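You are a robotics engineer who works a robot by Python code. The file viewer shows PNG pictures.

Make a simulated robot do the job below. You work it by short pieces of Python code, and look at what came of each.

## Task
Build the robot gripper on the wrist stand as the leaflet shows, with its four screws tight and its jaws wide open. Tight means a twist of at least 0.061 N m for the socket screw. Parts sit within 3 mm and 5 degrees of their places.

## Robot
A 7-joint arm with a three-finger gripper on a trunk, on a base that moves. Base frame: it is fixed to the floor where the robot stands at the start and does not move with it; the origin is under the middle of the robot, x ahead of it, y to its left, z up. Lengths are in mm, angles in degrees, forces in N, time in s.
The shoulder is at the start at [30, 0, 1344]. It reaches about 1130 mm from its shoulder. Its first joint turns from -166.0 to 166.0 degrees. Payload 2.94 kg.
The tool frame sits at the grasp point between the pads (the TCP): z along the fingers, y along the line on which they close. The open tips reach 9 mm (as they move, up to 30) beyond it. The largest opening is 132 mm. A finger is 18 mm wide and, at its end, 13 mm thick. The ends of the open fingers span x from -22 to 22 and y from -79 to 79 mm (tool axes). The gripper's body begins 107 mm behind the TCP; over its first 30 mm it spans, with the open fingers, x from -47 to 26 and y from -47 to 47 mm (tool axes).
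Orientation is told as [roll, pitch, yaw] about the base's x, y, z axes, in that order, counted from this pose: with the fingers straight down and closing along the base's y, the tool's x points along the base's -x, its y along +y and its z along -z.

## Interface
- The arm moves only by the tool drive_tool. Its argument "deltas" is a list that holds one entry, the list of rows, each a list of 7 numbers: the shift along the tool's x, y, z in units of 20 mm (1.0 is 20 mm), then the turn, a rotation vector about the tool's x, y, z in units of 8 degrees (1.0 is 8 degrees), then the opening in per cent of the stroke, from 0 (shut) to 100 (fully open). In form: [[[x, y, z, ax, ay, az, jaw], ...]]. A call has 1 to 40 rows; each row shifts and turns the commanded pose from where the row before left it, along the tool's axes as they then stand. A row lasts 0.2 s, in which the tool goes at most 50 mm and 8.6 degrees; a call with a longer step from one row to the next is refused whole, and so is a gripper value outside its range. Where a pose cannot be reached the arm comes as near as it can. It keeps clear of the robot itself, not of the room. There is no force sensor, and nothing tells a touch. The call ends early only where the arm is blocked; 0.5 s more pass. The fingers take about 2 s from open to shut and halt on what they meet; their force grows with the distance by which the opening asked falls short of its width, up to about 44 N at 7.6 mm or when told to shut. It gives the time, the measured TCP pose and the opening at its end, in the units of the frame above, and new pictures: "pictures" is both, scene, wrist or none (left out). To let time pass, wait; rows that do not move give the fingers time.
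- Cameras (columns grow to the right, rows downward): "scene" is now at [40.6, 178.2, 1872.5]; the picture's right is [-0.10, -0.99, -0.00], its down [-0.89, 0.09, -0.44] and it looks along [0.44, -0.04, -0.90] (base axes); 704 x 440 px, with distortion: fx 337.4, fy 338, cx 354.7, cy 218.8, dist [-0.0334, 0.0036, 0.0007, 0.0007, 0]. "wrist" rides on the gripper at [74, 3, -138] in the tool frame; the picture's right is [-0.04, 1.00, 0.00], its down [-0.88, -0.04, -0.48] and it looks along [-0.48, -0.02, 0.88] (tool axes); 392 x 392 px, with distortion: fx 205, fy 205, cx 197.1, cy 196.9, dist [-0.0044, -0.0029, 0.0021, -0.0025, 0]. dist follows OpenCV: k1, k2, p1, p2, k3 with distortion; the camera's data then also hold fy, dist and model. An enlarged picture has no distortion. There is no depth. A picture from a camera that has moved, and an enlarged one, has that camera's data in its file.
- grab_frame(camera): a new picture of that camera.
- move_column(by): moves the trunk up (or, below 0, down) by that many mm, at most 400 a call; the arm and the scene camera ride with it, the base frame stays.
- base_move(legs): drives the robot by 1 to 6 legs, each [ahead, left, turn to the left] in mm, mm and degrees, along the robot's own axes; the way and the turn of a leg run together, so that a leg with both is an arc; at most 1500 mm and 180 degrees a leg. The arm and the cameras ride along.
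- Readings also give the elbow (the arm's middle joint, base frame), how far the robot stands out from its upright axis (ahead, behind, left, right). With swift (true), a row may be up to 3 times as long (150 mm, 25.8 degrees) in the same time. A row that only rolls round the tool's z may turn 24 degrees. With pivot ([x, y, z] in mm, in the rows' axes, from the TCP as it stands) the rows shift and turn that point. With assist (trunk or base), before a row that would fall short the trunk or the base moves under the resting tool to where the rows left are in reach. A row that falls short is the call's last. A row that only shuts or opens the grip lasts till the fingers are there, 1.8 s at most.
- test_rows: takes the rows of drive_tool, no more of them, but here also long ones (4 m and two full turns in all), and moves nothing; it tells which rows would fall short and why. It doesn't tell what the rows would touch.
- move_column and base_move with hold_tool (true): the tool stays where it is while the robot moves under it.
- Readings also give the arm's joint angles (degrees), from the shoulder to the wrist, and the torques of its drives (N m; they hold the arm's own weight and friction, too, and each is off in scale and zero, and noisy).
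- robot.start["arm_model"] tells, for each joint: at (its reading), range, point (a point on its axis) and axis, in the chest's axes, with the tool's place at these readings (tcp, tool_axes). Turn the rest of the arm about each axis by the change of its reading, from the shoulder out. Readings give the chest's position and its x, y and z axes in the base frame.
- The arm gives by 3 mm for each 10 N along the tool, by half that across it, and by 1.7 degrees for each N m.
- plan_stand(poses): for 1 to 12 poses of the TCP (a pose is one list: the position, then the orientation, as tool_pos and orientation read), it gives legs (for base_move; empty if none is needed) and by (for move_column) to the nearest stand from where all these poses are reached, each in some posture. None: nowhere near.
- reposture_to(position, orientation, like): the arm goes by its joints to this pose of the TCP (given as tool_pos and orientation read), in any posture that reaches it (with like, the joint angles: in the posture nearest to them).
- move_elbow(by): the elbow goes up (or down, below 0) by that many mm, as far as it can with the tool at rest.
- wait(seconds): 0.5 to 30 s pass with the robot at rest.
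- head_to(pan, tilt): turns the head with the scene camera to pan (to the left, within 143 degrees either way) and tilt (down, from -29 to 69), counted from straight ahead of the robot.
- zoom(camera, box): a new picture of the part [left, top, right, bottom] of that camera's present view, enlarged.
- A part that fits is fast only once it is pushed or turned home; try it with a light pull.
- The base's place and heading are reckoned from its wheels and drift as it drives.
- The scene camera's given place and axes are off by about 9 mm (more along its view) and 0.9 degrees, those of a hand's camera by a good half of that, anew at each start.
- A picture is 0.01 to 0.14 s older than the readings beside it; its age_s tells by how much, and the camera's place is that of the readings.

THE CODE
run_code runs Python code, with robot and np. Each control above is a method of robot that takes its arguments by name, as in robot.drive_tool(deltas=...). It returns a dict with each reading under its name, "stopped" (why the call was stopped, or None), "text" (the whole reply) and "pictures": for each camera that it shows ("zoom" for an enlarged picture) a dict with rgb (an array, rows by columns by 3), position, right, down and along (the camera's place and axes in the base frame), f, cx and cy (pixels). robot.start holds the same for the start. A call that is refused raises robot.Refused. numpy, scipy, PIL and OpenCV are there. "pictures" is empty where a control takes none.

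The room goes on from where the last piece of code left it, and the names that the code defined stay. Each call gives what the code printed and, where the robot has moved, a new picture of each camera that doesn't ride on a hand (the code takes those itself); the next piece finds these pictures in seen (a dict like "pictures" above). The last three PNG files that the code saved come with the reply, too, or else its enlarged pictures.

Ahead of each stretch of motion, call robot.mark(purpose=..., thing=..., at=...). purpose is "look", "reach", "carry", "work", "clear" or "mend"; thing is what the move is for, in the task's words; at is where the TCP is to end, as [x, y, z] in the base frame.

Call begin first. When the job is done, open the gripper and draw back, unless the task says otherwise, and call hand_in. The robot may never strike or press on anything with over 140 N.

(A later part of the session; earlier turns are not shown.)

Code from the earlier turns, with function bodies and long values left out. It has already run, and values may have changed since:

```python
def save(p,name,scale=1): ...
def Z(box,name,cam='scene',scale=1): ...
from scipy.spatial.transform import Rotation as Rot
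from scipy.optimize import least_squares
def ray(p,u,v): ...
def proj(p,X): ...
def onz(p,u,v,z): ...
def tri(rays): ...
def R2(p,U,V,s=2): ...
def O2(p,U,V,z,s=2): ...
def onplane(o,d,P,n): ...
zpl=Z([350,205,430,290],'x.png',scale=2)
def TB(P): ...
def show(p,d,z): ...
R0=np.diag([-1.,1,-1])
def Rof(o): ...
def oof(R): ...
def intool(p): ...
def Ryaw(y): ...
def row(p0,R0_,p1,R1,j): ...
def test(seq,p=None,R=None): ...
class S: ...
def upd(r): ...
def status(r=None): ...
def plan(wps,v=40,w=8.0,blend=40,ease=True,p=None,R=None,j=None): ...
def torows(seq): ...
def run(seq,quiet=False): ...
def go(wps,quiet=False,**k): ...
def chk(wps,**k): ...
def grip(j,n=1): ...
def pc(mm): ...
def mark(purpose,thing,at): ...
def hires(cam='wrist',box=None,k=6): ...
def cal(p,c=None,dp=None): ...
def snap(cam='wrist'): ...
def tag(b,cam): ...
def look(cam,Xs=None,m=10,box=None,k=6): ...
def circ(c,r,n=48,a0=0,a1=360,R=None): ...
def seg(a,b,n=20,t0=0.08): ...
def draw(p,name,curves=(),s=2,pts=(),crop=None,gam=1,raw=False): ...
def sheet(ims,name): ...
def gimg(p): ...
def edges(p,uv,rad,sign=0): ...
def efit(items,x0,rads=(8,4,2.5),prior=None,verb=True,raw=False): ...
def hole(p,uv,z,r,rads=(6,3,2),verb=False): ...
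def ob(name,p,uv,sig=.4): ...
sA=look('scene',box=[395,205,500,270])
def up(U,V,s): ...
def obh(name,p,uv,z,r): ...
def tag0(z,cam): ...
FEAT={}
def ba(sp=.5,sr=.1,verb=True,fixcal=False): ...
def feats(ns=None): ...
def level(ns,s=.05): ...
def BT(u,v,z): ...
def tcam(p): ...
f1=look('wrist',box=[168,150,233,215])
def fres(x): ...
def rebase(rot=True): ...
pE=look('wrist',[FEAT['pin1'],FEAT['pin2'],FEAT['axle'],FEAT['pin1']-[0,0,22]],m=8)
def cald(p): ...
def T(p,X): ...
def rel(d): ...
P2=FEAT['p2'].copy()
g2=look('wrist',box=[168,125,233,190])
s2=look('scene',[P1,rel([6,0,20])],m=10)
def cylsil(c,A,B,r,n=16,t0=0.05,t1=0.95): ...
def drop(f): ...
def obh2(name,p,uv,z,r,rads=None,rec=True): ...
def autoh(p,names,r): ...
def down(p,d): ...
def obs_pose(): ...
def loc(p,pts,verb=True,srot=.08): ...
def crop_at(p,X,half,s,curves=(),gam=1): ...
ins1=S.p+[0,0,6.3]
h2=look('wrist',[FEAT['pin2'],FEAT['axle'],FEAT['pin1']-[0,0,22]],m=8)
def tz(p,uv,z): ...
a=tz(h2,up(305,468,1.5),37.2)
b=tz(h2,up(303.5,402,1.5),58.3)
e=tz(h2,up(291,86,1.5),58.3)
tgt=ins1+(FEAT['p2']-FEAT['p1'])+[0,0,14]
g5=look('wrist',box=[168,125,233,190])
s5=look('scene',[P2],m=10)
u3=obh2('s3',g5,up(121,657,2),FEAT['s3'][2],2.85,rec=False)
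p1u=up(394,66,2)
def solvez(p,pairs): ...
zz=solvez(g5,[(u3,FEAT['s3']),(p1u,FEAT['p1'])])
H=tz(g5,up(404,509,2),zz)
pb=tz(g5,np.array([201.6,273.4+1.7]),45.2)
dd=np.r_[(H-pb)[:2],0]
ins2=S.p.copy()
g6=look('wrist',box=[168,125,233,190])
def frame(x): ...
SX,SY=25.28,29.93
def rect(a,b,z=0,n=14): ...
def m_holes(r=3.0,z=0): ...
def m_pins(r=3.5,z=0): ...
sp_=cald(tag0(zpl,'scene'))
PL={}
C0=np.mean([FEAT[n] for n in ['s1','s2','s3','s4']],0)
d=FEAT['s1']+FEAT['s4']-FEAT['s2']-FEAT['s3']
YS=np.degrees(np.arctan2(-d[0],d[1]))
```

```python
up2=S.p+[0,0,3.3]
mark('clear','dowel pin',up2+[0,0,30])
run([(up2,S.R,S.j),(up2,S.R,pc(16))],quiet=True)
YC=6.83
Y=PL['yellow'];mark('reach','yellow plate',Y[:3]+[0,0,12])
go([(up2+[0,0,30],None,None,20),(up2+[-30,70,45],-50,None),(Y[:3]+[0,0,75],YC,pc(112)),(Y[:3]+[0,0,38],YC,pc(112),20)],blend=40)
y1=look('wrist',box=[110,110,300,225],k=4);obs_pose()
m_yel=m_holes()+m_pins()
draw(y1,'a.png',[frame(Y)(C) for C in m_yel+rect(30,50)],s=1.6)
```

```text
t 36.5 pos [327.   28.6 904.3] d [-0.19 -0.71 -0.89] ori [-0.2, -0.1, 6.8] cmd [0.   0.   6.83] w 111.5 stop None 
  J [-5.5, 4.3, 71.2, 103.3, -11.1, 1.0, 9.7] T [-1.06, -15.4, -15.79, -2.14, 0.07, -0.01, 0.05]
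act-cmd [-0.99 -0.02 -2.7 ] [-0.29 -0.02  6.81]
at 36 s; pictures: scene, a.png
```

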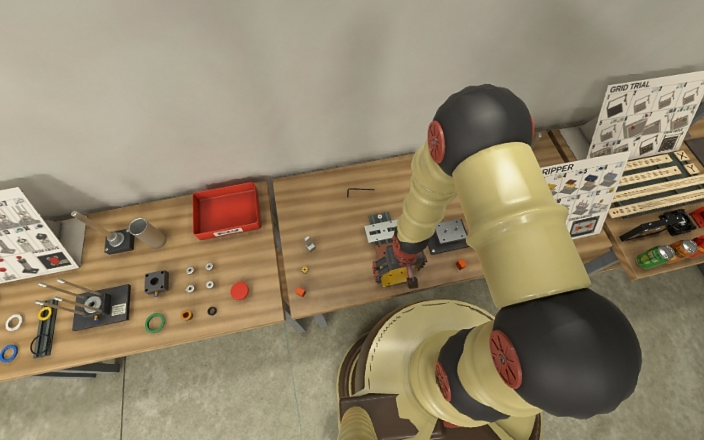

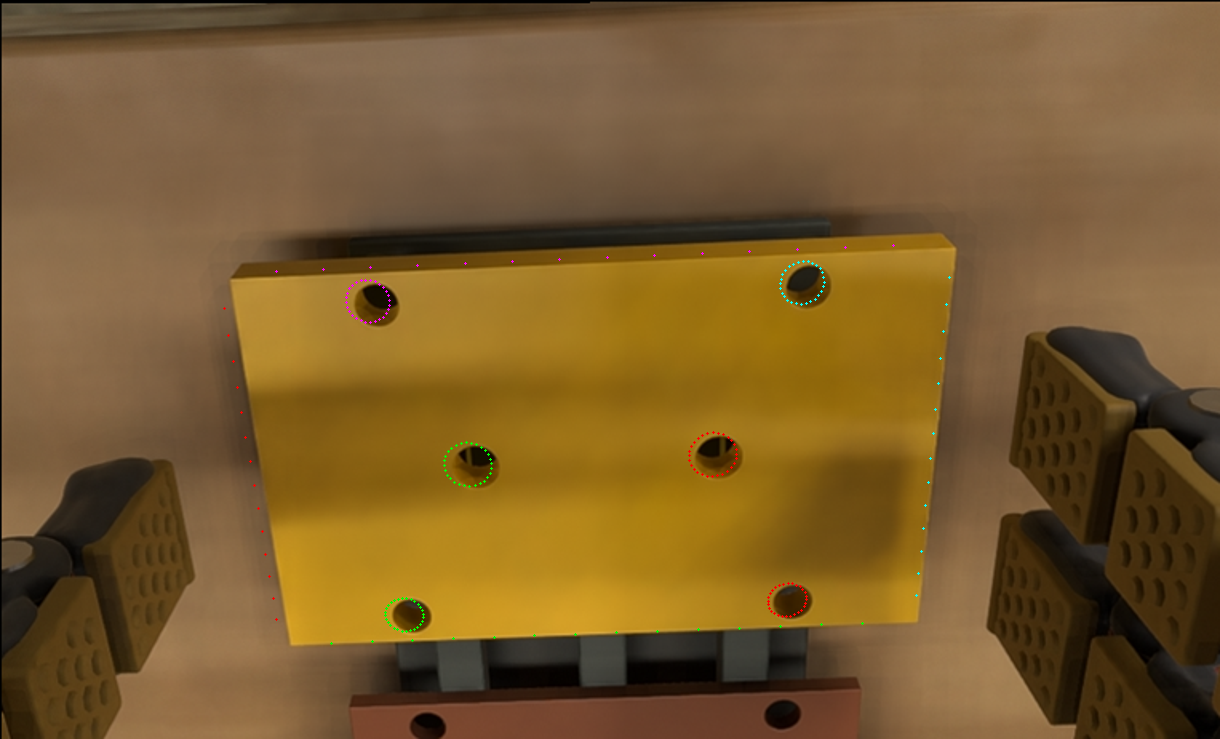

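```python
def tframe(x):
    R=R0@Rot.from_euler('xyz',[x[4],x[5],x[3]] if len(x)>4 else [0,0,x[3]],degrees=True).as_matrix();return lambda P:np.array(P,float)@R.T+x[:3]
def tfit(p,mod,x0,rads=(6,4,2.5,2),tilt=None,**k):
    c=tcam(p);x0=np.array(x0,float)
    if tilt: x0=np.r_[x0,0,0][:6]
    return efit([(c,lambda x:[tframe(x)(C) for C in mod])],x0,rads,prior=(lambda x:x[4:]/tilt) if tilt else None,raw=True,**k)
def tdraw(p,name,mod,x,**k): return draw(tcam(p),name,[tframe(x)(C) for C in mod],raw=True,**k)
def tx(p,X):
    """world pose [x,y,z,yaw] -> tool-frame guess"""
    return np.r_[T(p,X[:3]),X[3]-oof(p['tR'])[2]]
m_yel=m_holes(3.2)+m_pins(3.6)+rect(30,50)
x=tfit(y1,m_yel,tx(y1,Y),tilt=5)
xx=efit([(tcam(y1),lambda y:[tframe(x)(C) for C in m_holes(y[0])+m_pins(y[1])+rect(y[2],y[3])])],[3.2,3.6,30,50],(3,2),raw=True)
def tipz(p,uv,xc,w):
    o,d=ray(tcam(p),*uv);return o+d*(xc-o[0])/d[0], o+d*(np.sign(d[1])*w/2-o[1])/d[1]
print(tipz(y1,up(173,461,1.6),9.25,111.5),tipz(y1,up(194,580,1.6),-9.25,111.5),tipz(y1,up(1027,335,1.6),22.1,111.5),tipz(y1,up(987,628,1.6),-22.1,111.5))
```

```text
fit [-2.01  1.08 36.69  0.19  0.41  0.23] n 223 med px 0.55
fit [ 3.02  3.39 30.02 50.  ] n 222 med px 0.21
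(array([  9.25, -55.24,  17.51]), array([  8.57, -55.75,  19.06])) (array([ -9.25, -55.87,  18.37]), array([ -9.06, -55.75,  18.02])) (array([22.1 , 55.17, 16.93]), array([21.54, 55.75, 18.51])) (array([-22.1 ,  55.75,  18.47]), array([-22.1 ,  55.75,  18.48]))
at 36 s; pictures: none, as the robot has not moved
```

```python
m_yel=m_holes(3.0)+m_pins(3.4)+rect(30,50)
x=tfit(y1,m_yel,x,tilt=5,rads=(3,2))
go([(down(y1,[x[0],x[1],10]),None,None),(down(y1,[x[0],x[1],x[2]-12.3]),None,None)],v=15,blend=5,quiet=True)
grip(pc(95))
tgt=C0+[0,0,22+6+12.3+12]
mark('carry','yellow plate',C0+[0,0,18])
go([(S.p+[0,0,40],None,None,20),(np.r_[S.p[:2]*.7+.3*tgt[:2],975],None,None),(tgt+[0,0,22],None,None),(tgt,None,None,15)],blend=50)
y2=look('wrist',box=[110,100,300,235],k=4);obs_pose();s6=look('scene',[P2],m=10)
xh=tfit(y2,m_yel,[0,0,12.3,0],tilt=5)
tdraw(y2,'a.png',m_yel,xh,s=1.6);draw(s6,'b.png',s=1.5)
```

```text
fit [-1.86  1.11 36.36  0.19  0.36  0.22] n 225 med px 0.18
t 38.7 pos [329.1  30.8 879.2] d [ 0.17  0.29 -1.93] ori [-0.2, 0.0, 6.8] cmd [0.   0.   6.83] w 99.8 stop None 
  J [-5.7, 5.3, 76.0, 97.7, -11.7, 0.9, 10.5] T [-1.03, -15.47, -14.25, -1.56, -0.06, 0.27, 0.07]
t 42.3 pos [ 442.1 -158.6  950.3] d [ 1.35 -0.62 -1.09] ori [-0.3, 0.0, 6.9] cmd [0.   0.   6.83] w 99.8 stop None 
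  J [21.0, 33.9, 26.8, 111.7, -1.7, 7.3, -26.2] T [-0.95, -26.09, -16.68, -3.37, 0.0, -0.02, 0.02]
act-cmd [ 0.24  0.59 -1.86] [-0.29  0.11  6.77]
fit [ 0.68 -0.14 12.86  0.14  0.33  0.09] n 217 med px 0.18
at 42 s; pictures: scene, a.png, b.png
```

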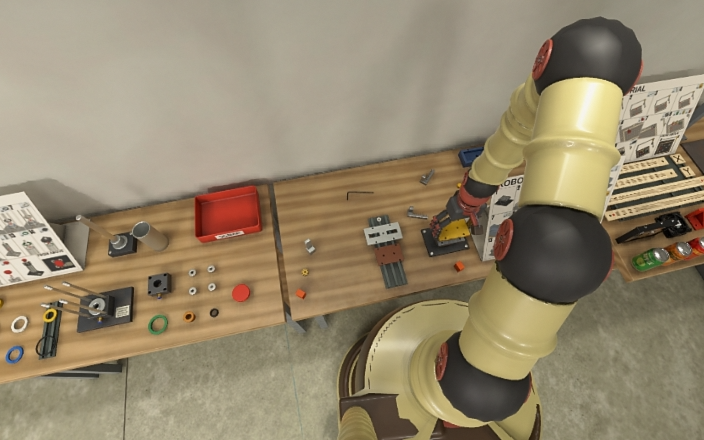

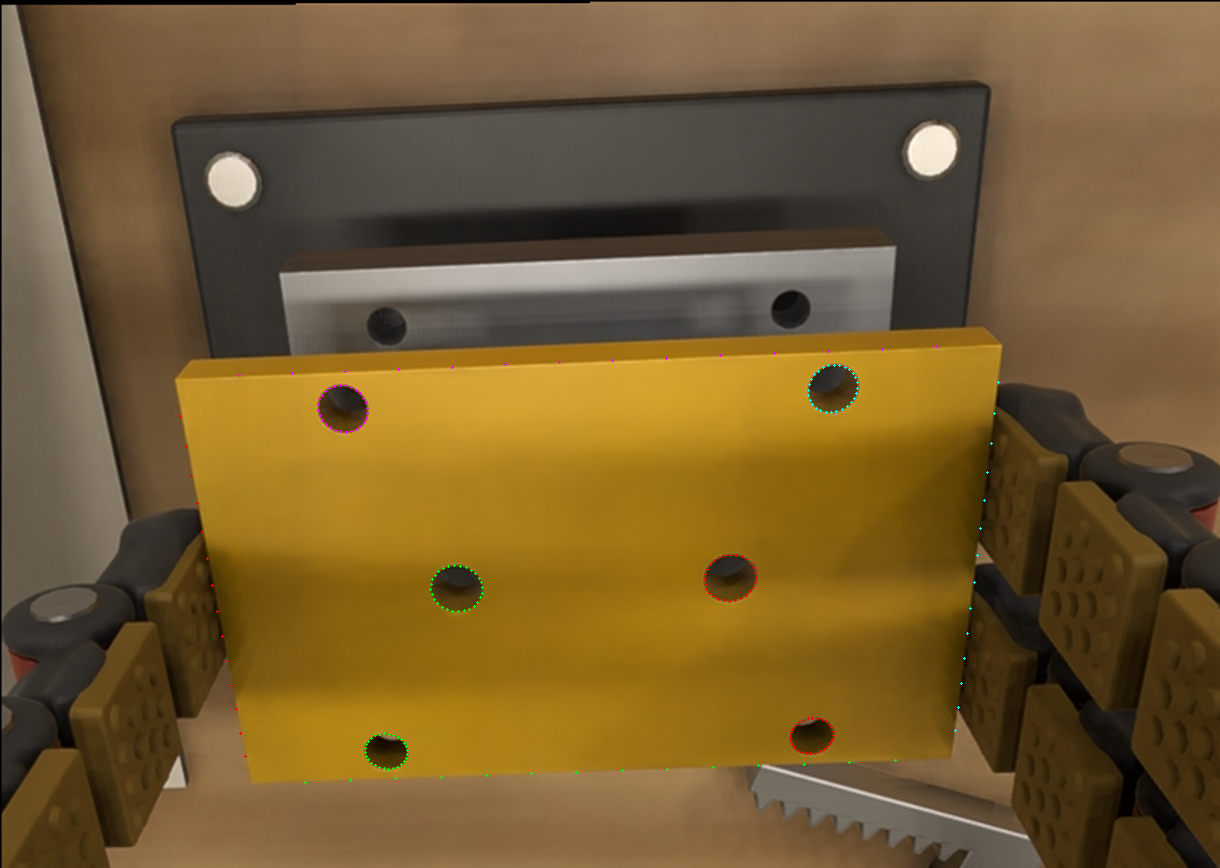

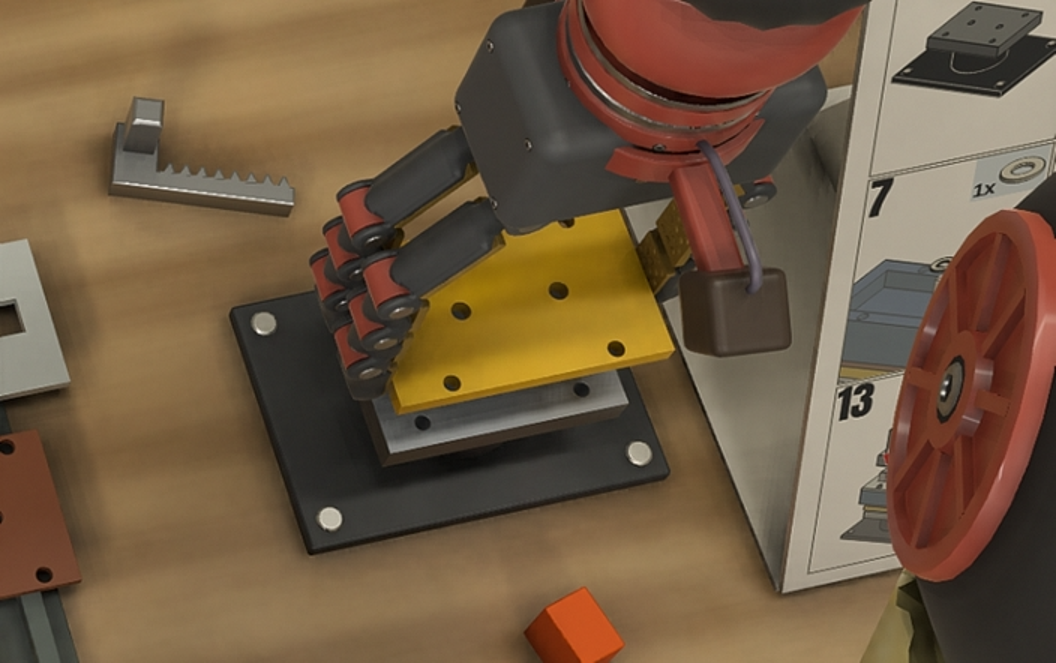

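```python
autoh(y2,['s3','s4'],2.85);autoh(s6,['s3','s4'],2.8)
drop(lambda o:o[0] in('pintop4','pinbot4'))
ba(sp=.7,sr=.08);feats(['p1','p2','s1','s2','s3','s4'])
C0=np.mean([FEAT[n] for n in ['s1','s2','s3','s4']],0)
m_st=[circ([-SX,SY,0],2.85,28),circ([-SX,-SY,0],2.85,28)]
def stilt(p):
    """tilt of a level thing in the tool frame of picture p, for tframe"""
    return Rot.from_matrix(R0@p['tR'].T@Rot.from_euler('z',oof(p['tR'])[2],degrees=True).as_matrix()).as_euler('xyz',degrees=True)[:2]
def sfit(p,mod,x0,tl=None,rads=(6,4,2.5,2)):
    tl=stilt(p) if tl is None else np.array(tl)
    x=efit([(tcam(p),lambda x:[tframe(np.r_[x,tl])(C) for C in mod])],x0[:4],rads,raw=True);return np.r_[x,tl]
xs=sfit(y2,m_st,tx(y2,np.r_[C0,YS]));print(xs,tx(y2,np.r_[C0,YS]))
xh=tfit(y2,m_yel,xh,tilt=5,rads=(3,2))
def offset(xs,xh):
    """tool-frame shift that brings the held part's origin onto the target's, in the target's axes too"""
    d=xs[:3]-xh[:3];Rs=R0@Rot.from_euler('xyz',[xs[4],xs[5],xs[3]],degrees=True).as_matrix();print('in target axes',d@Rs,'dyaw',xs[3]-xh[3]);return d@Rs
offset(xs,xh)
```

```text
s3 [ 5.93 -0.73] [ 418.99 -189.37    2.86]
s4 [ 5.07 -0.4 ] [ 411.86 -130.14    2.83]
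s3 [ 0.1  -0.09] [ 419.32 -190.83    2.79]
s4 [ 0.15 -0.18] [ 412.15 -131.42    2.79]
wrist [-5.45 -2.57 -4.67 -0.11  0.35  0.08] +- [0.42 0.4  0.51 0.12 0.12 0.1 ]
scene [-3.65  0.77 -6.32 -0.22 -0.1  -0.42] +- [2.83 2.68 2.95 0.14 0.15 0.11]
('scene', 0) [-0.03  0.06  0.03  0.   -0.   -0.  ] rms 0.26 max 0.7 8
('scene', 1) [ 0.01  0.01  0.01 -0.    0.01  0.01] rms 0.61 max 1.8 17
('scene', 6) [ 0.01 -0.02  0.   -0.   -0.   -0.01] rms 0.18 max 0.3 5
('scene', 20) [-0.01  0.01 -0.    0.    0.    0.  ] rms 0.04 max 0.1 2
('wrist', 0) [-0.08  0.05 -0.07  0.01  0.01 -0.01] rms 0.32 max 0.5 2
('wrist', 1) [ 0.09  0.12  0.05 -0.04  0.01 -0.01] rms 0.40 max 1.0 18
('wrist', 2) [-0.35  0.31 -0.34  0.02  0.01  0.06] rms 0.17 max 0.3 13
('wrist', 3) [ 0.08 -0.2  -0.07 -0.01 -0.03 -0.06] rms 0.21 max 0.3 5
('wrist', 6) [ 0.15  0.31  0.07  0.   -0.    0.01] rms 0.08 max 0.1 3
('wrist', 20) [ 0.13 -0.74  0.33 -0.01 -0.    0.02] rms 0.16 max 0.2 2
p1 [ 438.5  -139.61  899.02] [ 420.16 -187.73  899.02] +- [0.48 0.51 0.84]
p2 [ 442.85 -175.29  899.03] [ 420.49 -223.67  899.03] +- [0.45 0.49 0.84]
s1 [ 462.17 -124.74  899.03] [ 445.34 -175.59  899.03] +- [0.5  0.5  0.84]
s2 [ 469.43 -184.13  899.03] [ 445.92 -235.43  899.03] +- [0.44 0.48 0.84]
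s3 [ 419.19 -190.23  899.03] [ 395.31 -235.87  899.03] +- [0.45 0.5  0.84]
s4 [ 412.02 -130.81  899.02] [ 394.82 -176.02  899.02] +- [0.49 0.52 0.84]
fit [ 0.21  0.96 50.93  0.07] n 56 med px 0.12
[ 0.21  0.96 50.93  0.07  0.29 -0.11] [ 0.23  0.97 50.82  0.19]
fit [ 0.75 -0.16 12.71  0.11  0.31  0.16] n 217 med px 0.18
in target axes [  0.47   0.92 -38.22] dyaw -0.04584962122060361
at 42 s; pictures: none, as the robot has not moved
```

```python
def AS(d): return Rot.from_euler('z',YS,degrees=True).apply(np.array(d,float))
b=S.p.copy()
go([(b+AS([.47,.92,-7]),None,None,10),(b+AS([.47,.92,-17]),None,None,5),(b+AS([.47,.92,-33.5]),None,None,8)],blend=0)
y3=look('wrist',box=[110,100,300,235],k=4);obs_pose()
xh3=tfit(y3,m_yel,xh,tilt=5);tdraw(y3,'a.png',m_yel,xh3,s=1.3)
```

```text
t 43.8 pos [ 441.9 -157.2  919. ] d [ 0.8  -0.19  1.11] ori [-0.2, 0.0, 6.9] cmd [0.   0.   6.83] w 99.8 stop None 
  J [21.0, 37.6, 28.1, 109.1, -2.1, 4.9, -25.8] T [-2.04, -22.89, -13.97, -2.46, -0.58, 0.29, 0.61]
act-cmd [-0.13 -0.89  1.83] [-0.25  0.12  6.78]
fit [ 0.78 -0.17 12.6   0.09  0.31  0.08] n 213 med px 0.27
at 44 s; pictures: scene, a.png
```

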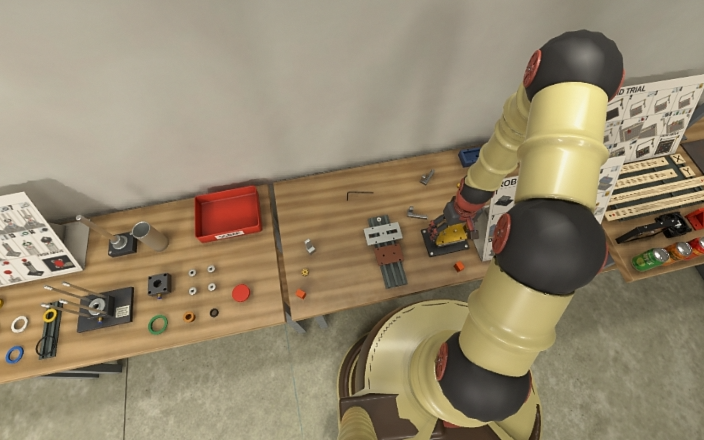

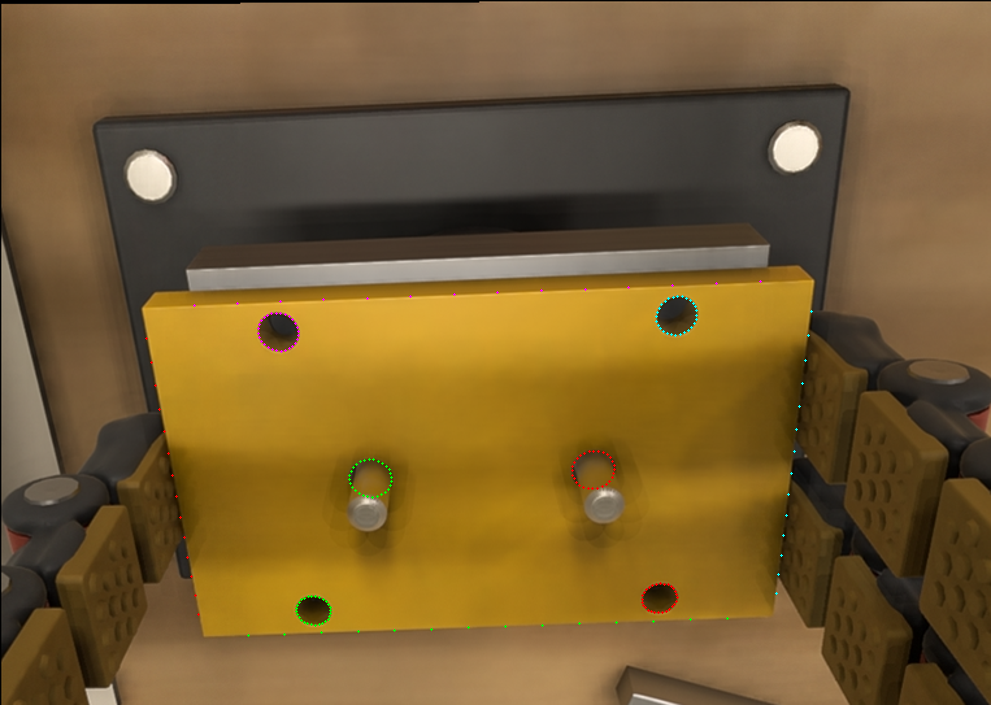

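```python
def m_edge(a,b): return [seg([-a,b,0],[-a,-b,0],30),seg([-a,b,0],[-a+4,b,0],8,.2),seg([-a,-b,0],[-a+4,-b,0],8,.2)]
e=efit([(tcam(y2),lambda y:[tframe(xs)(C) for C in m_edge(*y)])],[34,45],(3,2),raw=True)
xs3=sfit(y3,m_edge(*e),np.r_[xh3[:2],xh3[2]+6,xh3[3]],rads=(4,2.5,2));offset(xs3,xh3)
ob('b3',y2,up(233,180,1.6),.5);ob('b2',y2,up(932,150,1.6),.5);ob('b3',y3,up(150,176,1.3),.5);ob('b2',y3,up(795,147,1.3),.5)
ob('b2',s6,up(329,518,1.5),.5);ob('b3',s6,up(639,453,1.5),.5);ob('b2',sA,up(395,450,1.5),.6);ob('b2',s2,up(536,711,2),.5);ob('b3',s2,up(955,623,2),.5)
ba(sp=.7,sr=.08,verb=False);feats(['b2','b3','s3'])
```

```text
fit [33.87 44.76] n 46 med px 0.06
fit [  28.77  -31.49 -120.36   14.36] n 38 med px 0.01
in target axes [-34.62 -22.81 133.14] dyaw 14.271366051793903
b2 [ 393.78 -102.92  856.41] [ 379.82 -146.27  856.41] +- [0.47 0.5  0.89]
b3 [ 408.05 -221.82  856.67] [ 380.72 -266.01  856.67] +- [0.4  0.44 0.95]
s3 [ 419.18 -190.42  898.98] [ 395.28 -236.05  898.98] +- [0.39 0.41 0.79]
at 44 s; pictures: none, as the robot has not moved
```

```python
def zfrom(p,ua,ub,D):
    zs=np.arange(-20,140,.02);c=tcam(p);(o,a),(_,b)=ray(c,*ua),ray(c,*ub);k=np.linalg.norm(a/a[2]-b/b[2]);z=o[2]+D/k;return z,tz(p,ua,z),tz(p,ub,z)
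print(zfrom(y3,up(187.5,269,1.3),up(769.5,244,1.3),89.52),xh3)
print(zfrom(y2,up(280,272,1.6),up(895,245,1.6),89.52),xs)
```

```text
(np.float64(21.0930691037199), array([ 33.93, -44.45,  21.09]), array([34.04, 45.07, 21.09])) [ 0.78 -0.17 12.6   0.09  0.31  0.08]
(np.float64(51.837654569077614), array([ 33.89, -43.82,  51.84]), array([34.04, 45.7 , 51.84])) [ 0.21  0.96 50.93  0.07  0.29 -0.11]
at 44 s; pictures: none, as the robot has not moved
```

```python
t=efit([(tcam(y2),lambda y:[tframe(xh)(seg([-30,45,-y[0]],[-30,-45,-y[0]],30))])],[6.5],(4,2),raw=True)
t=efit([(tcam(y1),lambda y:[tframe(x)(seg([-30,45,-y[0]],[-30,-45,-y[0]],30))])],[6.5],(3,2),raw=True)
y4=look('wrist',box=[125,130,285,200]);
L=lambda xx:[tframe(xx)(seg([-33.87,44.76,0],[-33.87,-44.76,0],40))]
s7=look('scene',[C0],m=10);draw(s7,'b.png',crop=(200,150,500,350),s=4);draw(y4,'a.png',s=1.5)
```

```text
fit [7.56] n 30 med px 0.05
fit [7.79] n 30 med px 0.07
at 44 s; pictures: b.png, a.png
```

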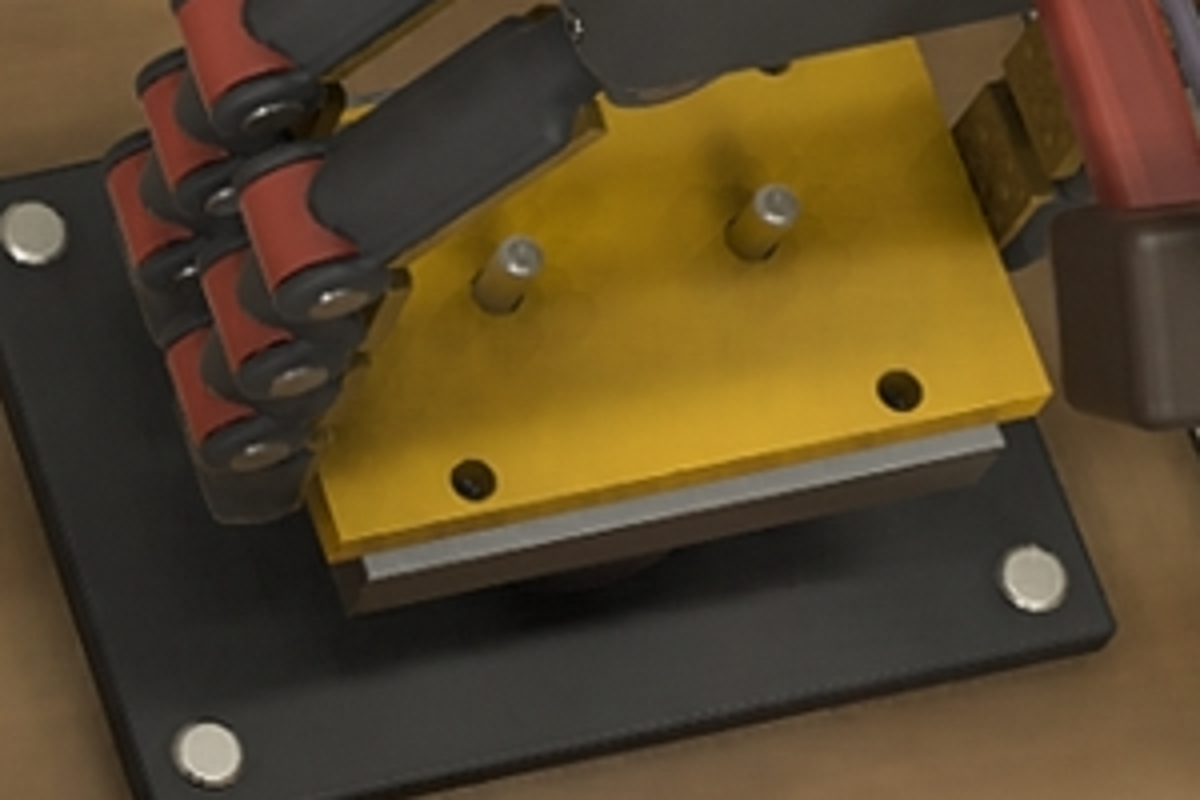

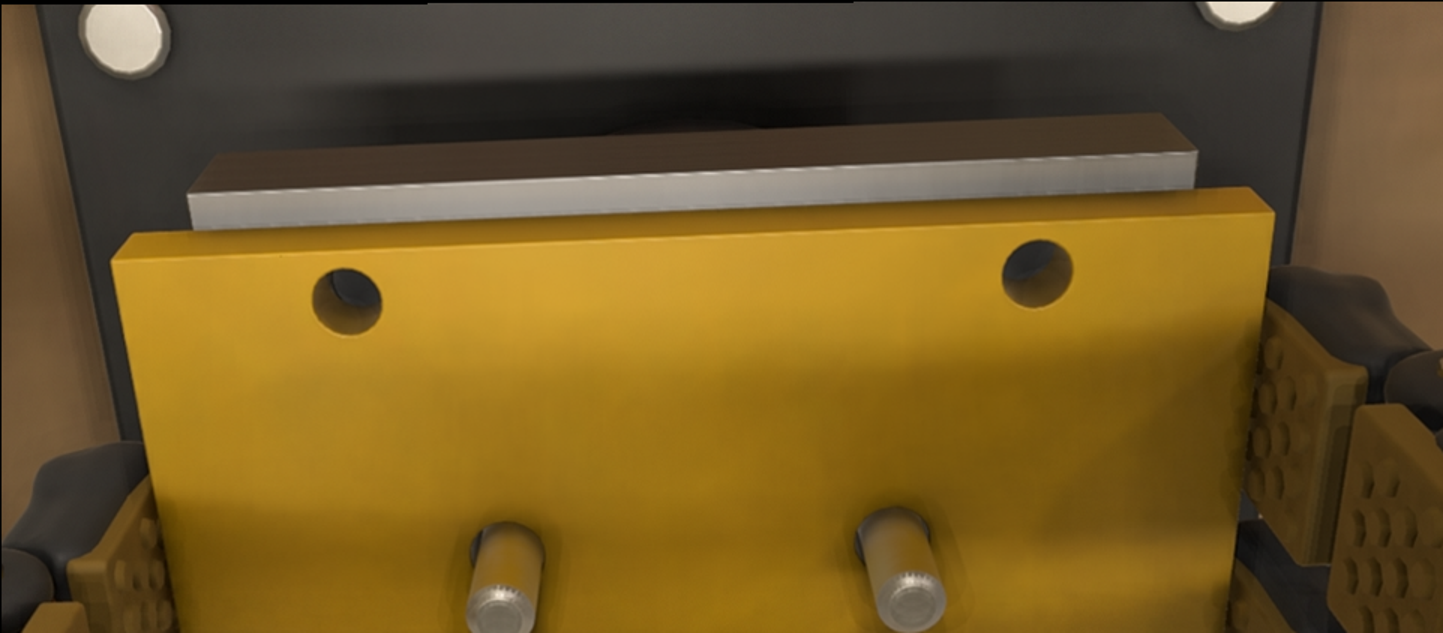

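```python
yel_cmd=S.p+[0,0,2.5]
mark('clear','yellow plate',yel_cmd+[0,0,40])
run([(yel_cmd,S.R,S.j),(yel_cmd,S.R,pc(108))],quiet=True)
G=PL['gasket'];G[:2]+=[1.5,1.3];mark('reach','gasket',G[:3]+[0,0,20])
go([(yel_cmd+[0,0,45],None,None,25),(G[:3]+[0,0,90],None,pc(97)),(G[:3]+[0,0,38],None,None,20)],blend=30)
k1=look('wrist',box=[120,115,290,225],k=4);obs_pose()
m_gas=m_holes(3.0)+m_pins(3.4)+rect(30,42.8)
xg=tfit(k1,m_gas,tx(k1,G),rads=(10,6,4,2.5,2),tilt=5)
xx=efit([(tcam(k1),lambda y:[tframe(xg)(C) for C in m_holes(y[0])+m_pins(y[1])+rect(y[2],y[3])])],[3,3.4,30,42.8],(3,2),raw=True)
tdraw(k1,'a.png',m_gas,xg,s=1.6)
```

```text
t 48.1 pos [403.3  39.  899. ] d [ 0.26 -0.76 -2.27] ori [-0.1, 0.0, 6.8] cmd [0.   0.   6.83] w 97.2 stop None 
  J [-5.9, 26.7, 41.8, 110.7, -6.1, 0.6, 5.1] T [-1.38, -21.94, -15.13, -2.19, -0.07, 0.0, 0.1]
act-cmd [ 0.19 -0.44 -0.61] [-0.11  0.08  6.75]
fit [ 0.93 -0.04 36.48  0.22  0.26  0.33] n 225 med px 0.17
fit [ 3.03  3.39 29.93 42.79] n 223 med px 0.12
at 48 s; pictures: scene, a.png
```

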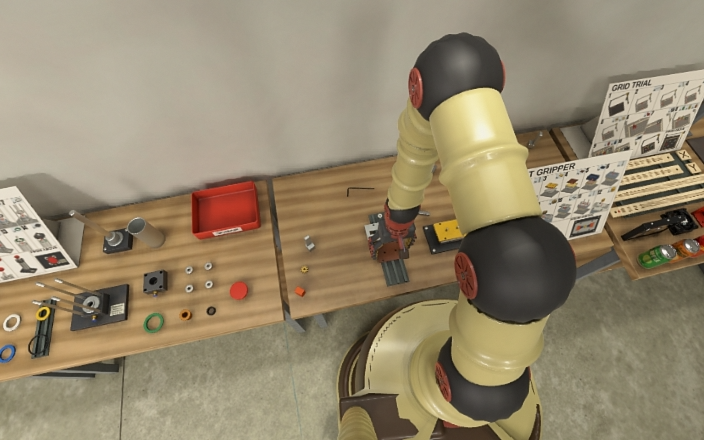

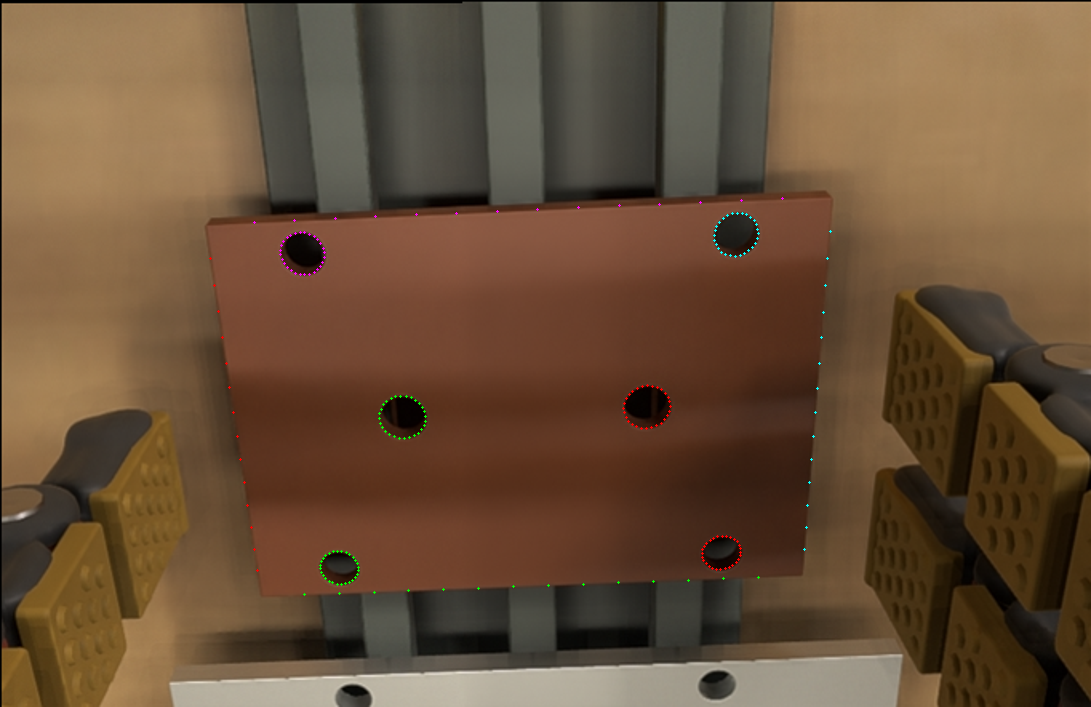

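```python
t=efit([(tcam(k1),lambda y:[tframe(xg)(seg([-29.93,38,-y[0]],[-29.93,-38,-y[0]],30))])],[3],(2,1.5),raw=True)
def tipw(w): return 28.45-80+np.sqrt(6400-(w/2-13.6)**2)
print(tipz(k1,up(168,412,1.6),9.25,97.2),tipz(k1,up(189,527,1.6),-9.25,97.2),tipz(k1,up(864,578,1.6),-22.1,97.2),tipw(97.2),tipw(111.5),tipw(85.6))
zg=19.0
go([(down(k1,[xg[0],xg[1],6]),None,None),(down(k1,[xg[0],xg[1],xg[2]-zg]),None,None)],v=12,blend=3,quiet=True)
grip(pc(82))
tgt=yel_cmd+AS([-.6,-.3,0])+[0,0,(zg-12.6)+3+14+6]
mark('carry','gasket',tgt-[0,0,17])
go([(S.p+[0,0,40],None,None,20),(np.r_[S.p[:2]*.7+.3*tgt[:2],975],None,None),(tgt+[0,0,22],None,None),(tgt,None,None,15)],blend=50)
k2=look('wrist',box=[110,100,300,235],k=4);obs_pose()
xh=tfit(k2,m_gas,[0,0,zg,0],tilt=5)
tdraw(k2,'a.png',m_gas,xh,s=1.4)
```

```text
fit [3.7] n 30 med px 0.08
(array([  9.25, -48.45,  22.32]), array([  9.02, -48.6 ,  22.86])) (array([ -9.25, -48.7 ,  23.78]), array([ -9.06, -48.6 ,  23.41])) (array([-22.1 ,  48.76,  23.88]), array([-21.78,  48.6 ,  23.35])) 20.387472849690795 16.44542264005719 22.930601501330543
t 50.9 pos [402.5  38.8 882.4] d [ 0.4  -0.77 -1.39] ori [-0.2, 0.1, 6.8] cmd [0.   0.   6.83] w 85.7 stop None 
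  J [-6.0, 25.2, 48.6, 105.2, -8.4, 1.0, 7.6] T [-0.89, -22.37, -15.51, -1.87, 0.0, -0.1, 0.04]
t 54.2 pos [ 441.4 -159.3  949.4] d [ 0.86 -1.92 -0.39] ori [-0.1, 0.2, 6.9] cmd [0.   0.   6.83] w 85.7 stop None 
  J [21.1, 24.4, 37.0, 106.5, -0.4, 11.9, -27.6] T [-0.46, -23.7, -17.75, -4.38, 0.04, 0.01, 0.05]
act-cmd [ 0.46 -0.13 -2.53] [-0.11  0.08  6.81]
fit [-0.39 -0.14 18.56 -0.    0.27  0.21] n 212 med px 0.23
at 54 s; pictures: scene, a.png
```

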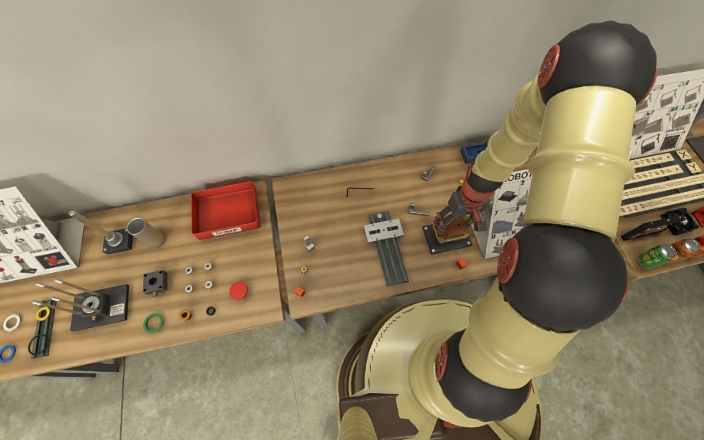

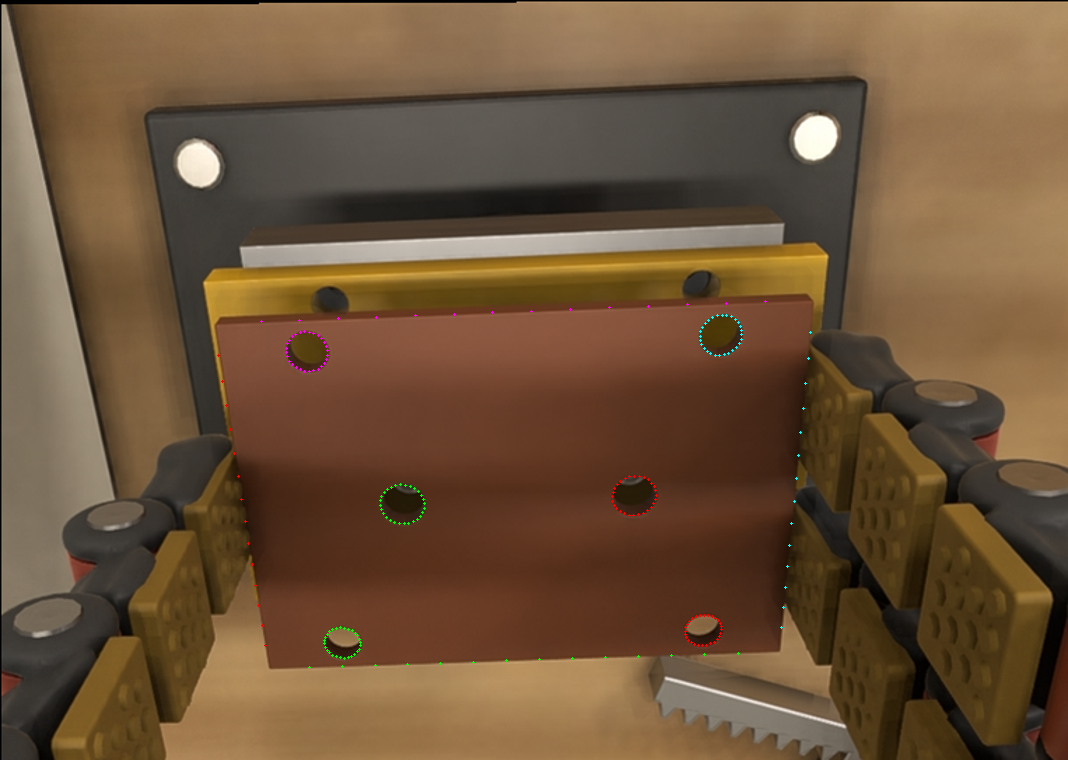

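```python
print(tipz(g2,up(470,748,2.5),9.25,5.4),tipz(g2,up(547,537,2.5),22.1,5.4),tipz(pE,up(274,217,2),9.25,15.5),tipz(pE,up(485,42,2),22.1,15.5),tipz(f1,up(396,440,3),9.25,21.6),tipz(f1,up(831,172,3),22.1,21.6))
def tipw(w): return 29.6-58+np.sqrt(58**2-(w/2-21.7)**2)
m_yf=[circ([-SX,j*SY,0],3.0,24,60,300) for j in(1,-1)]+[seg([-30,50,0],[-30,-50,0],30),seg([-30,50,0],[-20,50,0],8,.2),seg([-30,-50,0],[-20,-50,0],8,.2)]
xs=sfit(k2,m_yf,tx(k2,np.r_[C0+[0,0,7.8],YS]));d=offset(xs,xh)
assert np.abs(d[:2]).max()<2.5
b=S.p.copy();dz=-d[2]-(tipw(85.7)-xh[2])-.3;print(dz)
go([(b+AS([d[0],d[1],-3]),None,None,5),(b+AS([d[0],d[1],-dz]),None,None,5)],blend=0)
k3=look('wrist',box=[110,100,300,235],k=4);obs_pose();draw(k3,'a.png',s=1.3)
```

```text
(array([ 9.25, -2.41, 26.55]), array([-1861.56,     2.7 ,  4558.85])) (array([22.1 ,  2.42, 26.24]), array([18.97,  2.7 , 35.52])) (array([ 9.25, -7.76, 27.83]), array([ 9.32, -7.75, 27.64])) (array([22.1 ,  7.92, 27.52]), array([23.  ,  7.75, 24.82])) (array([  9.25, -10.76,  28.47]), array([  8.9 , -10.8 ,  29.34])) (array([22.1 , 10.81, 28.49]), array([22.15, 10.8 , 28.34]))
fit [-0.03  0.72 40.94  0.11] n 93 med px 0.19
in target axes [ -0.4    0.82 -22.38] dyaw 0.11475424681642546
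15.030060966136215
t 55.6 pos [ 442.3 -157.5  935.8] d [ 2.25 -0.88  1.04] ori [0.1, 0.2, 6.9] cmd [0.   0.   6.83] w 85.3 stop None 
  J [21.1, 25.9, 37.4, 105.4, 0.4, 11.1, -28.3] T [-0.85, -20.85, -14.39, -2.8, 0.02, -0.05, 0.06]
act-cmd [ 1.14 -0.52  1.2 ] [0.05 0.15 6.82]
at 56 s; pictures: scene, a.png
```

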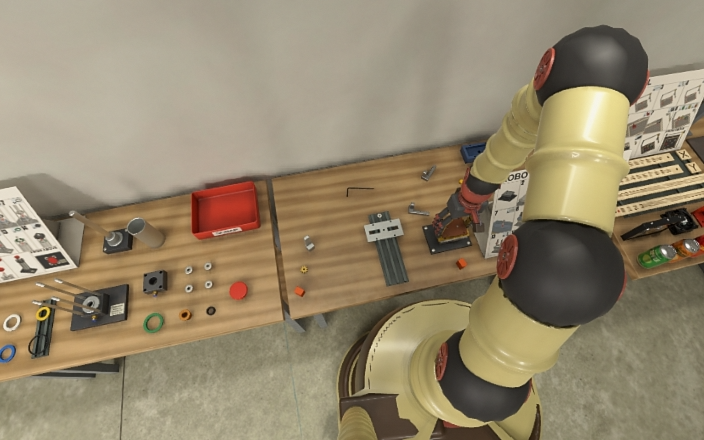

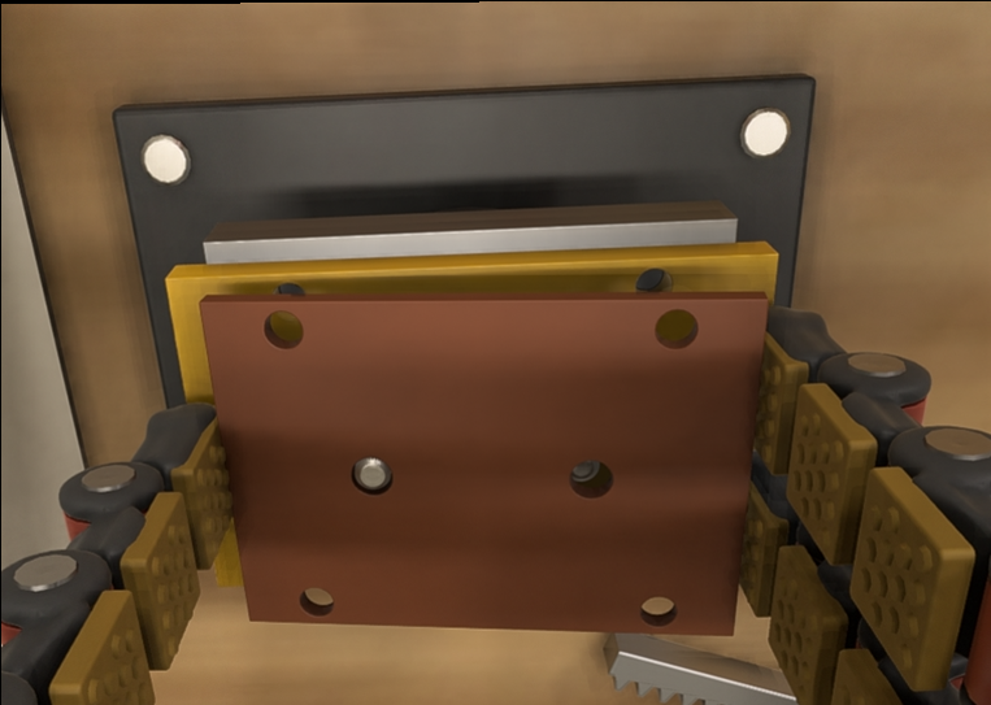

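```python
k4=look('wrist',box=[150,150,260,215]);s8=look('scene',[C0],m=10)
c=tcam(k3)
pix=[(658,609),(317,601),(284,329),(677,328),(591,478),(372,476)];P=[[SX,SY,0],[SX,-SY,0],[-SX,-SY,0],[-SX,SY,0],[0,18,0],[0,-18,0]]
x0=least_squares(lambda x:(proj(c,tframe(x)(P))-[up(*q,1.3) for q in pix]).ravel(),xh).x
xh3=tfit(k3,m_gas,x0,tilt=50,rads=(4,2.5,2))
m_yf2=[seg([-30,50,0],[-30,-50,0],30),seg([-30,50,0],[-20,50,0],8,.2),seg([-30,-50,0],[-10,-50,0],12,.2),circ([-SX,SY,0],3,16,100,260)]
xs3=sfit(k3,m_yf2,xs-[0,0,12.5,0,0,0],rads=(4,2.5,2));offset(xs3,xh3)
print('gasket holes',tframe(xh3)([[0,18,0],[0,-18,0]]),'nominal pin tops',tframe(xs3)([[0,18,14.2],[0,-18,14.2]]))
draw(tcam(k4),'a.png',[tframe(xs3)(circ([0,j*18,14.2],1.5,16)) for j in(1,-1)],raw=True,s=2.2,gam=.6);draw(s8,'b.png',crop=(200,130,500,350),s=3.5)
```

```text
fit [-0.42 -0.41 13.53 -0.01  6.59  0.39] n 224 med px 0.22
fit [ 0.17  1.49 27.7   1.02] n 38 med px 0.39
in target axes [ -0.6    1.93 -14.16] dyaw 1.0264644737624438
gasket holes [[ -0.44  17.47  11.47]
 [ -0.41 -18.29  15.6 ]] nominal pin tops [[  0.53  19.5   13.51]
 [ -0.11 -16.49  13.48]]
at 56 s; pictures: a.png, b.png
```

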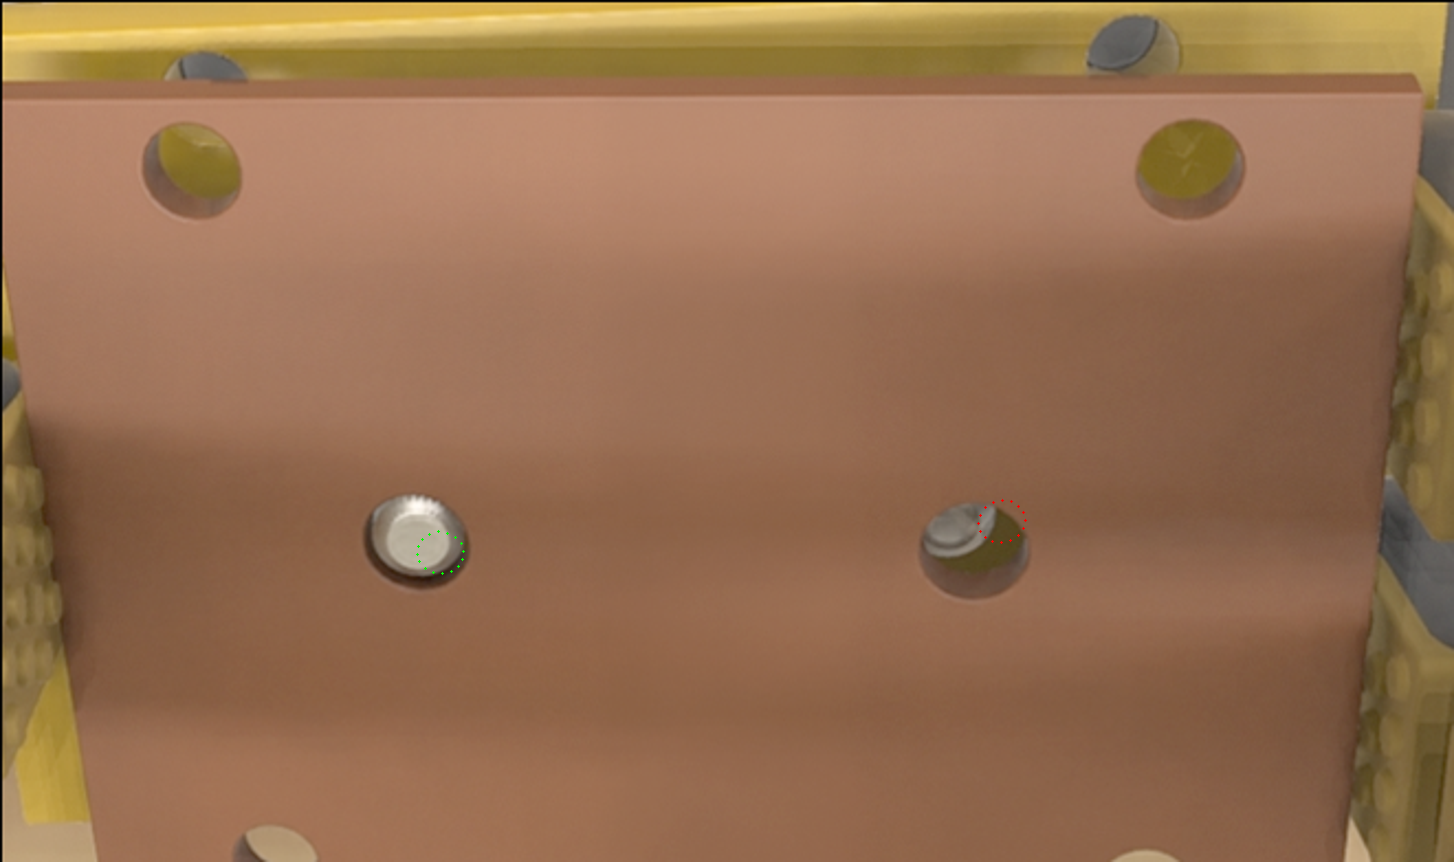

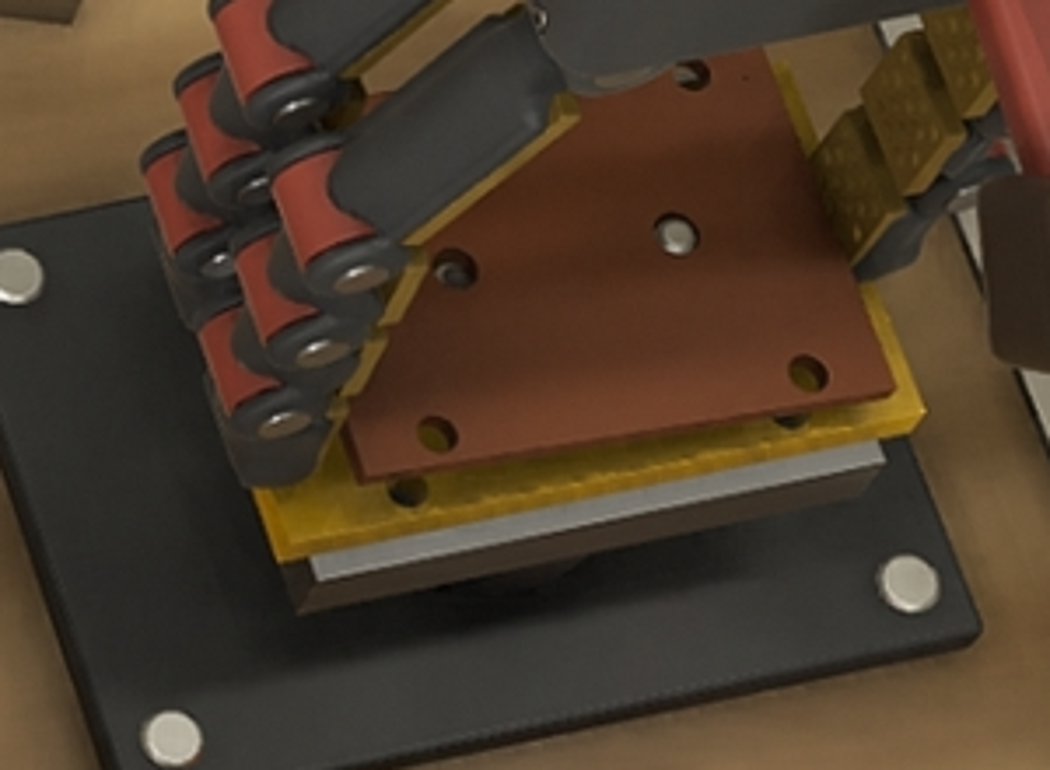

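```python
print(zfrom(k3,up(166,281,1.3),up(778,253,1.3),100),zfrom(k2,up(205,284,1.4),up(828,255,1.4),100),xs)
m_yf2=[seg([-30,50,0],[-30,-50,0],30),seg([-30,50,0],[-24,50,0],8,.2),seg([-30,-50,0],[-10,-50,0],12,.2),circ([-SX,SY,0],3,16,100,260)]
xs3=sfit(k3,m_yf2,[.6,.4,28.4,.1],rads=(2,1.5));offset(xs3,xh3)
zt_=xs3[2]-14.2
print('tops',tz(k4,up(955,527,2.2),zt_),tz(k4,up(417,540,2.2),zt_))
print('gasket holes bottom',tframe(xh3)([[0,18,-3.8],[0,-18,-3.8]]),'nominal pin tops',tframe(xs3)([[0,18,14.2],[0,-18,14.2]]))
print('with yellow placed:',tz(y4,up(912,604,1.5),12.6-14.2),tz(y4,up(501,616,1.5),12.6-14.2),tframe([.78,-.17,12.6,.09,.31,.08])([[0,18,14.2],[0,-18,14.2]]))
```

```text
(np.float64(30.36589954032118), array([ 29.54, -50.67,  30.37]), array([29.97, 49.33, 30.37])) (np.float64(41.7055401287281), array([ 29.17, -49.12,  41.71]), array([29.66, 50.88, 41.71])) [-0.03  0.72 40.94  0.11  0.11 -0.08]
fit [-0.07  0.07 30.61 -0.09] n 35 med px 0.07
in target axes [ -0.4    0.49 -17.07] dyaw -0.07709154769516216
tops [-1.17 16.86 16.41] [ -0.59 -18.22  16.41]
gasket holes bottom [[ -0.42  17.91  15.24]
 [ -0.38 -17.86  19.37]] nominal pin tops [[ -0.06  18.08  16.42]
 [ -0.   -17.92  16.39]]
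with yellow placed: [ 1.65 17.86 -1.6 ] [  2.03 -17.64  -1.6 ] [[  0.79  17.75  -1.7 ]
 [  0.73 -18.25  -1.5 ]]
at 56 s; pictures: none, as the robot has not moved
```

```python
mark('mend','gasket',S.p)
b=S.p.copy();sh=k3['tR']@np.array([-.5,-1.1,0])
go([(b+[0,0,3.5],None,None),(b+[0,0,3.5]+sh,None,None),(b+sh,None,None)],v=2,blend=0,ease=False)
k5=look('wrist',box=[110,100,300,235],k=4);obs_pose();draw(k5,'a.png',s=1.3)
```

```text
t 56.9 pos [ 442.  -157.8  935.8] d [ 1.32 -0.15  1.05] ori [0.0, 0.1, 6.9] cmd [0.   0.   6.83] w 85.3 stop None 
  J [21.1, 25.8, 37.5, 105.5, 0.3, 11.0, -28.3] T [-0.45, -20.7, -15.54, -3.72, 0.08, 0.01, 0.03]
act-cmd [0.43 0.02 1.26] [0.01 0.11 6.8 ]
at 57 s; pictures: scene, a.png
```

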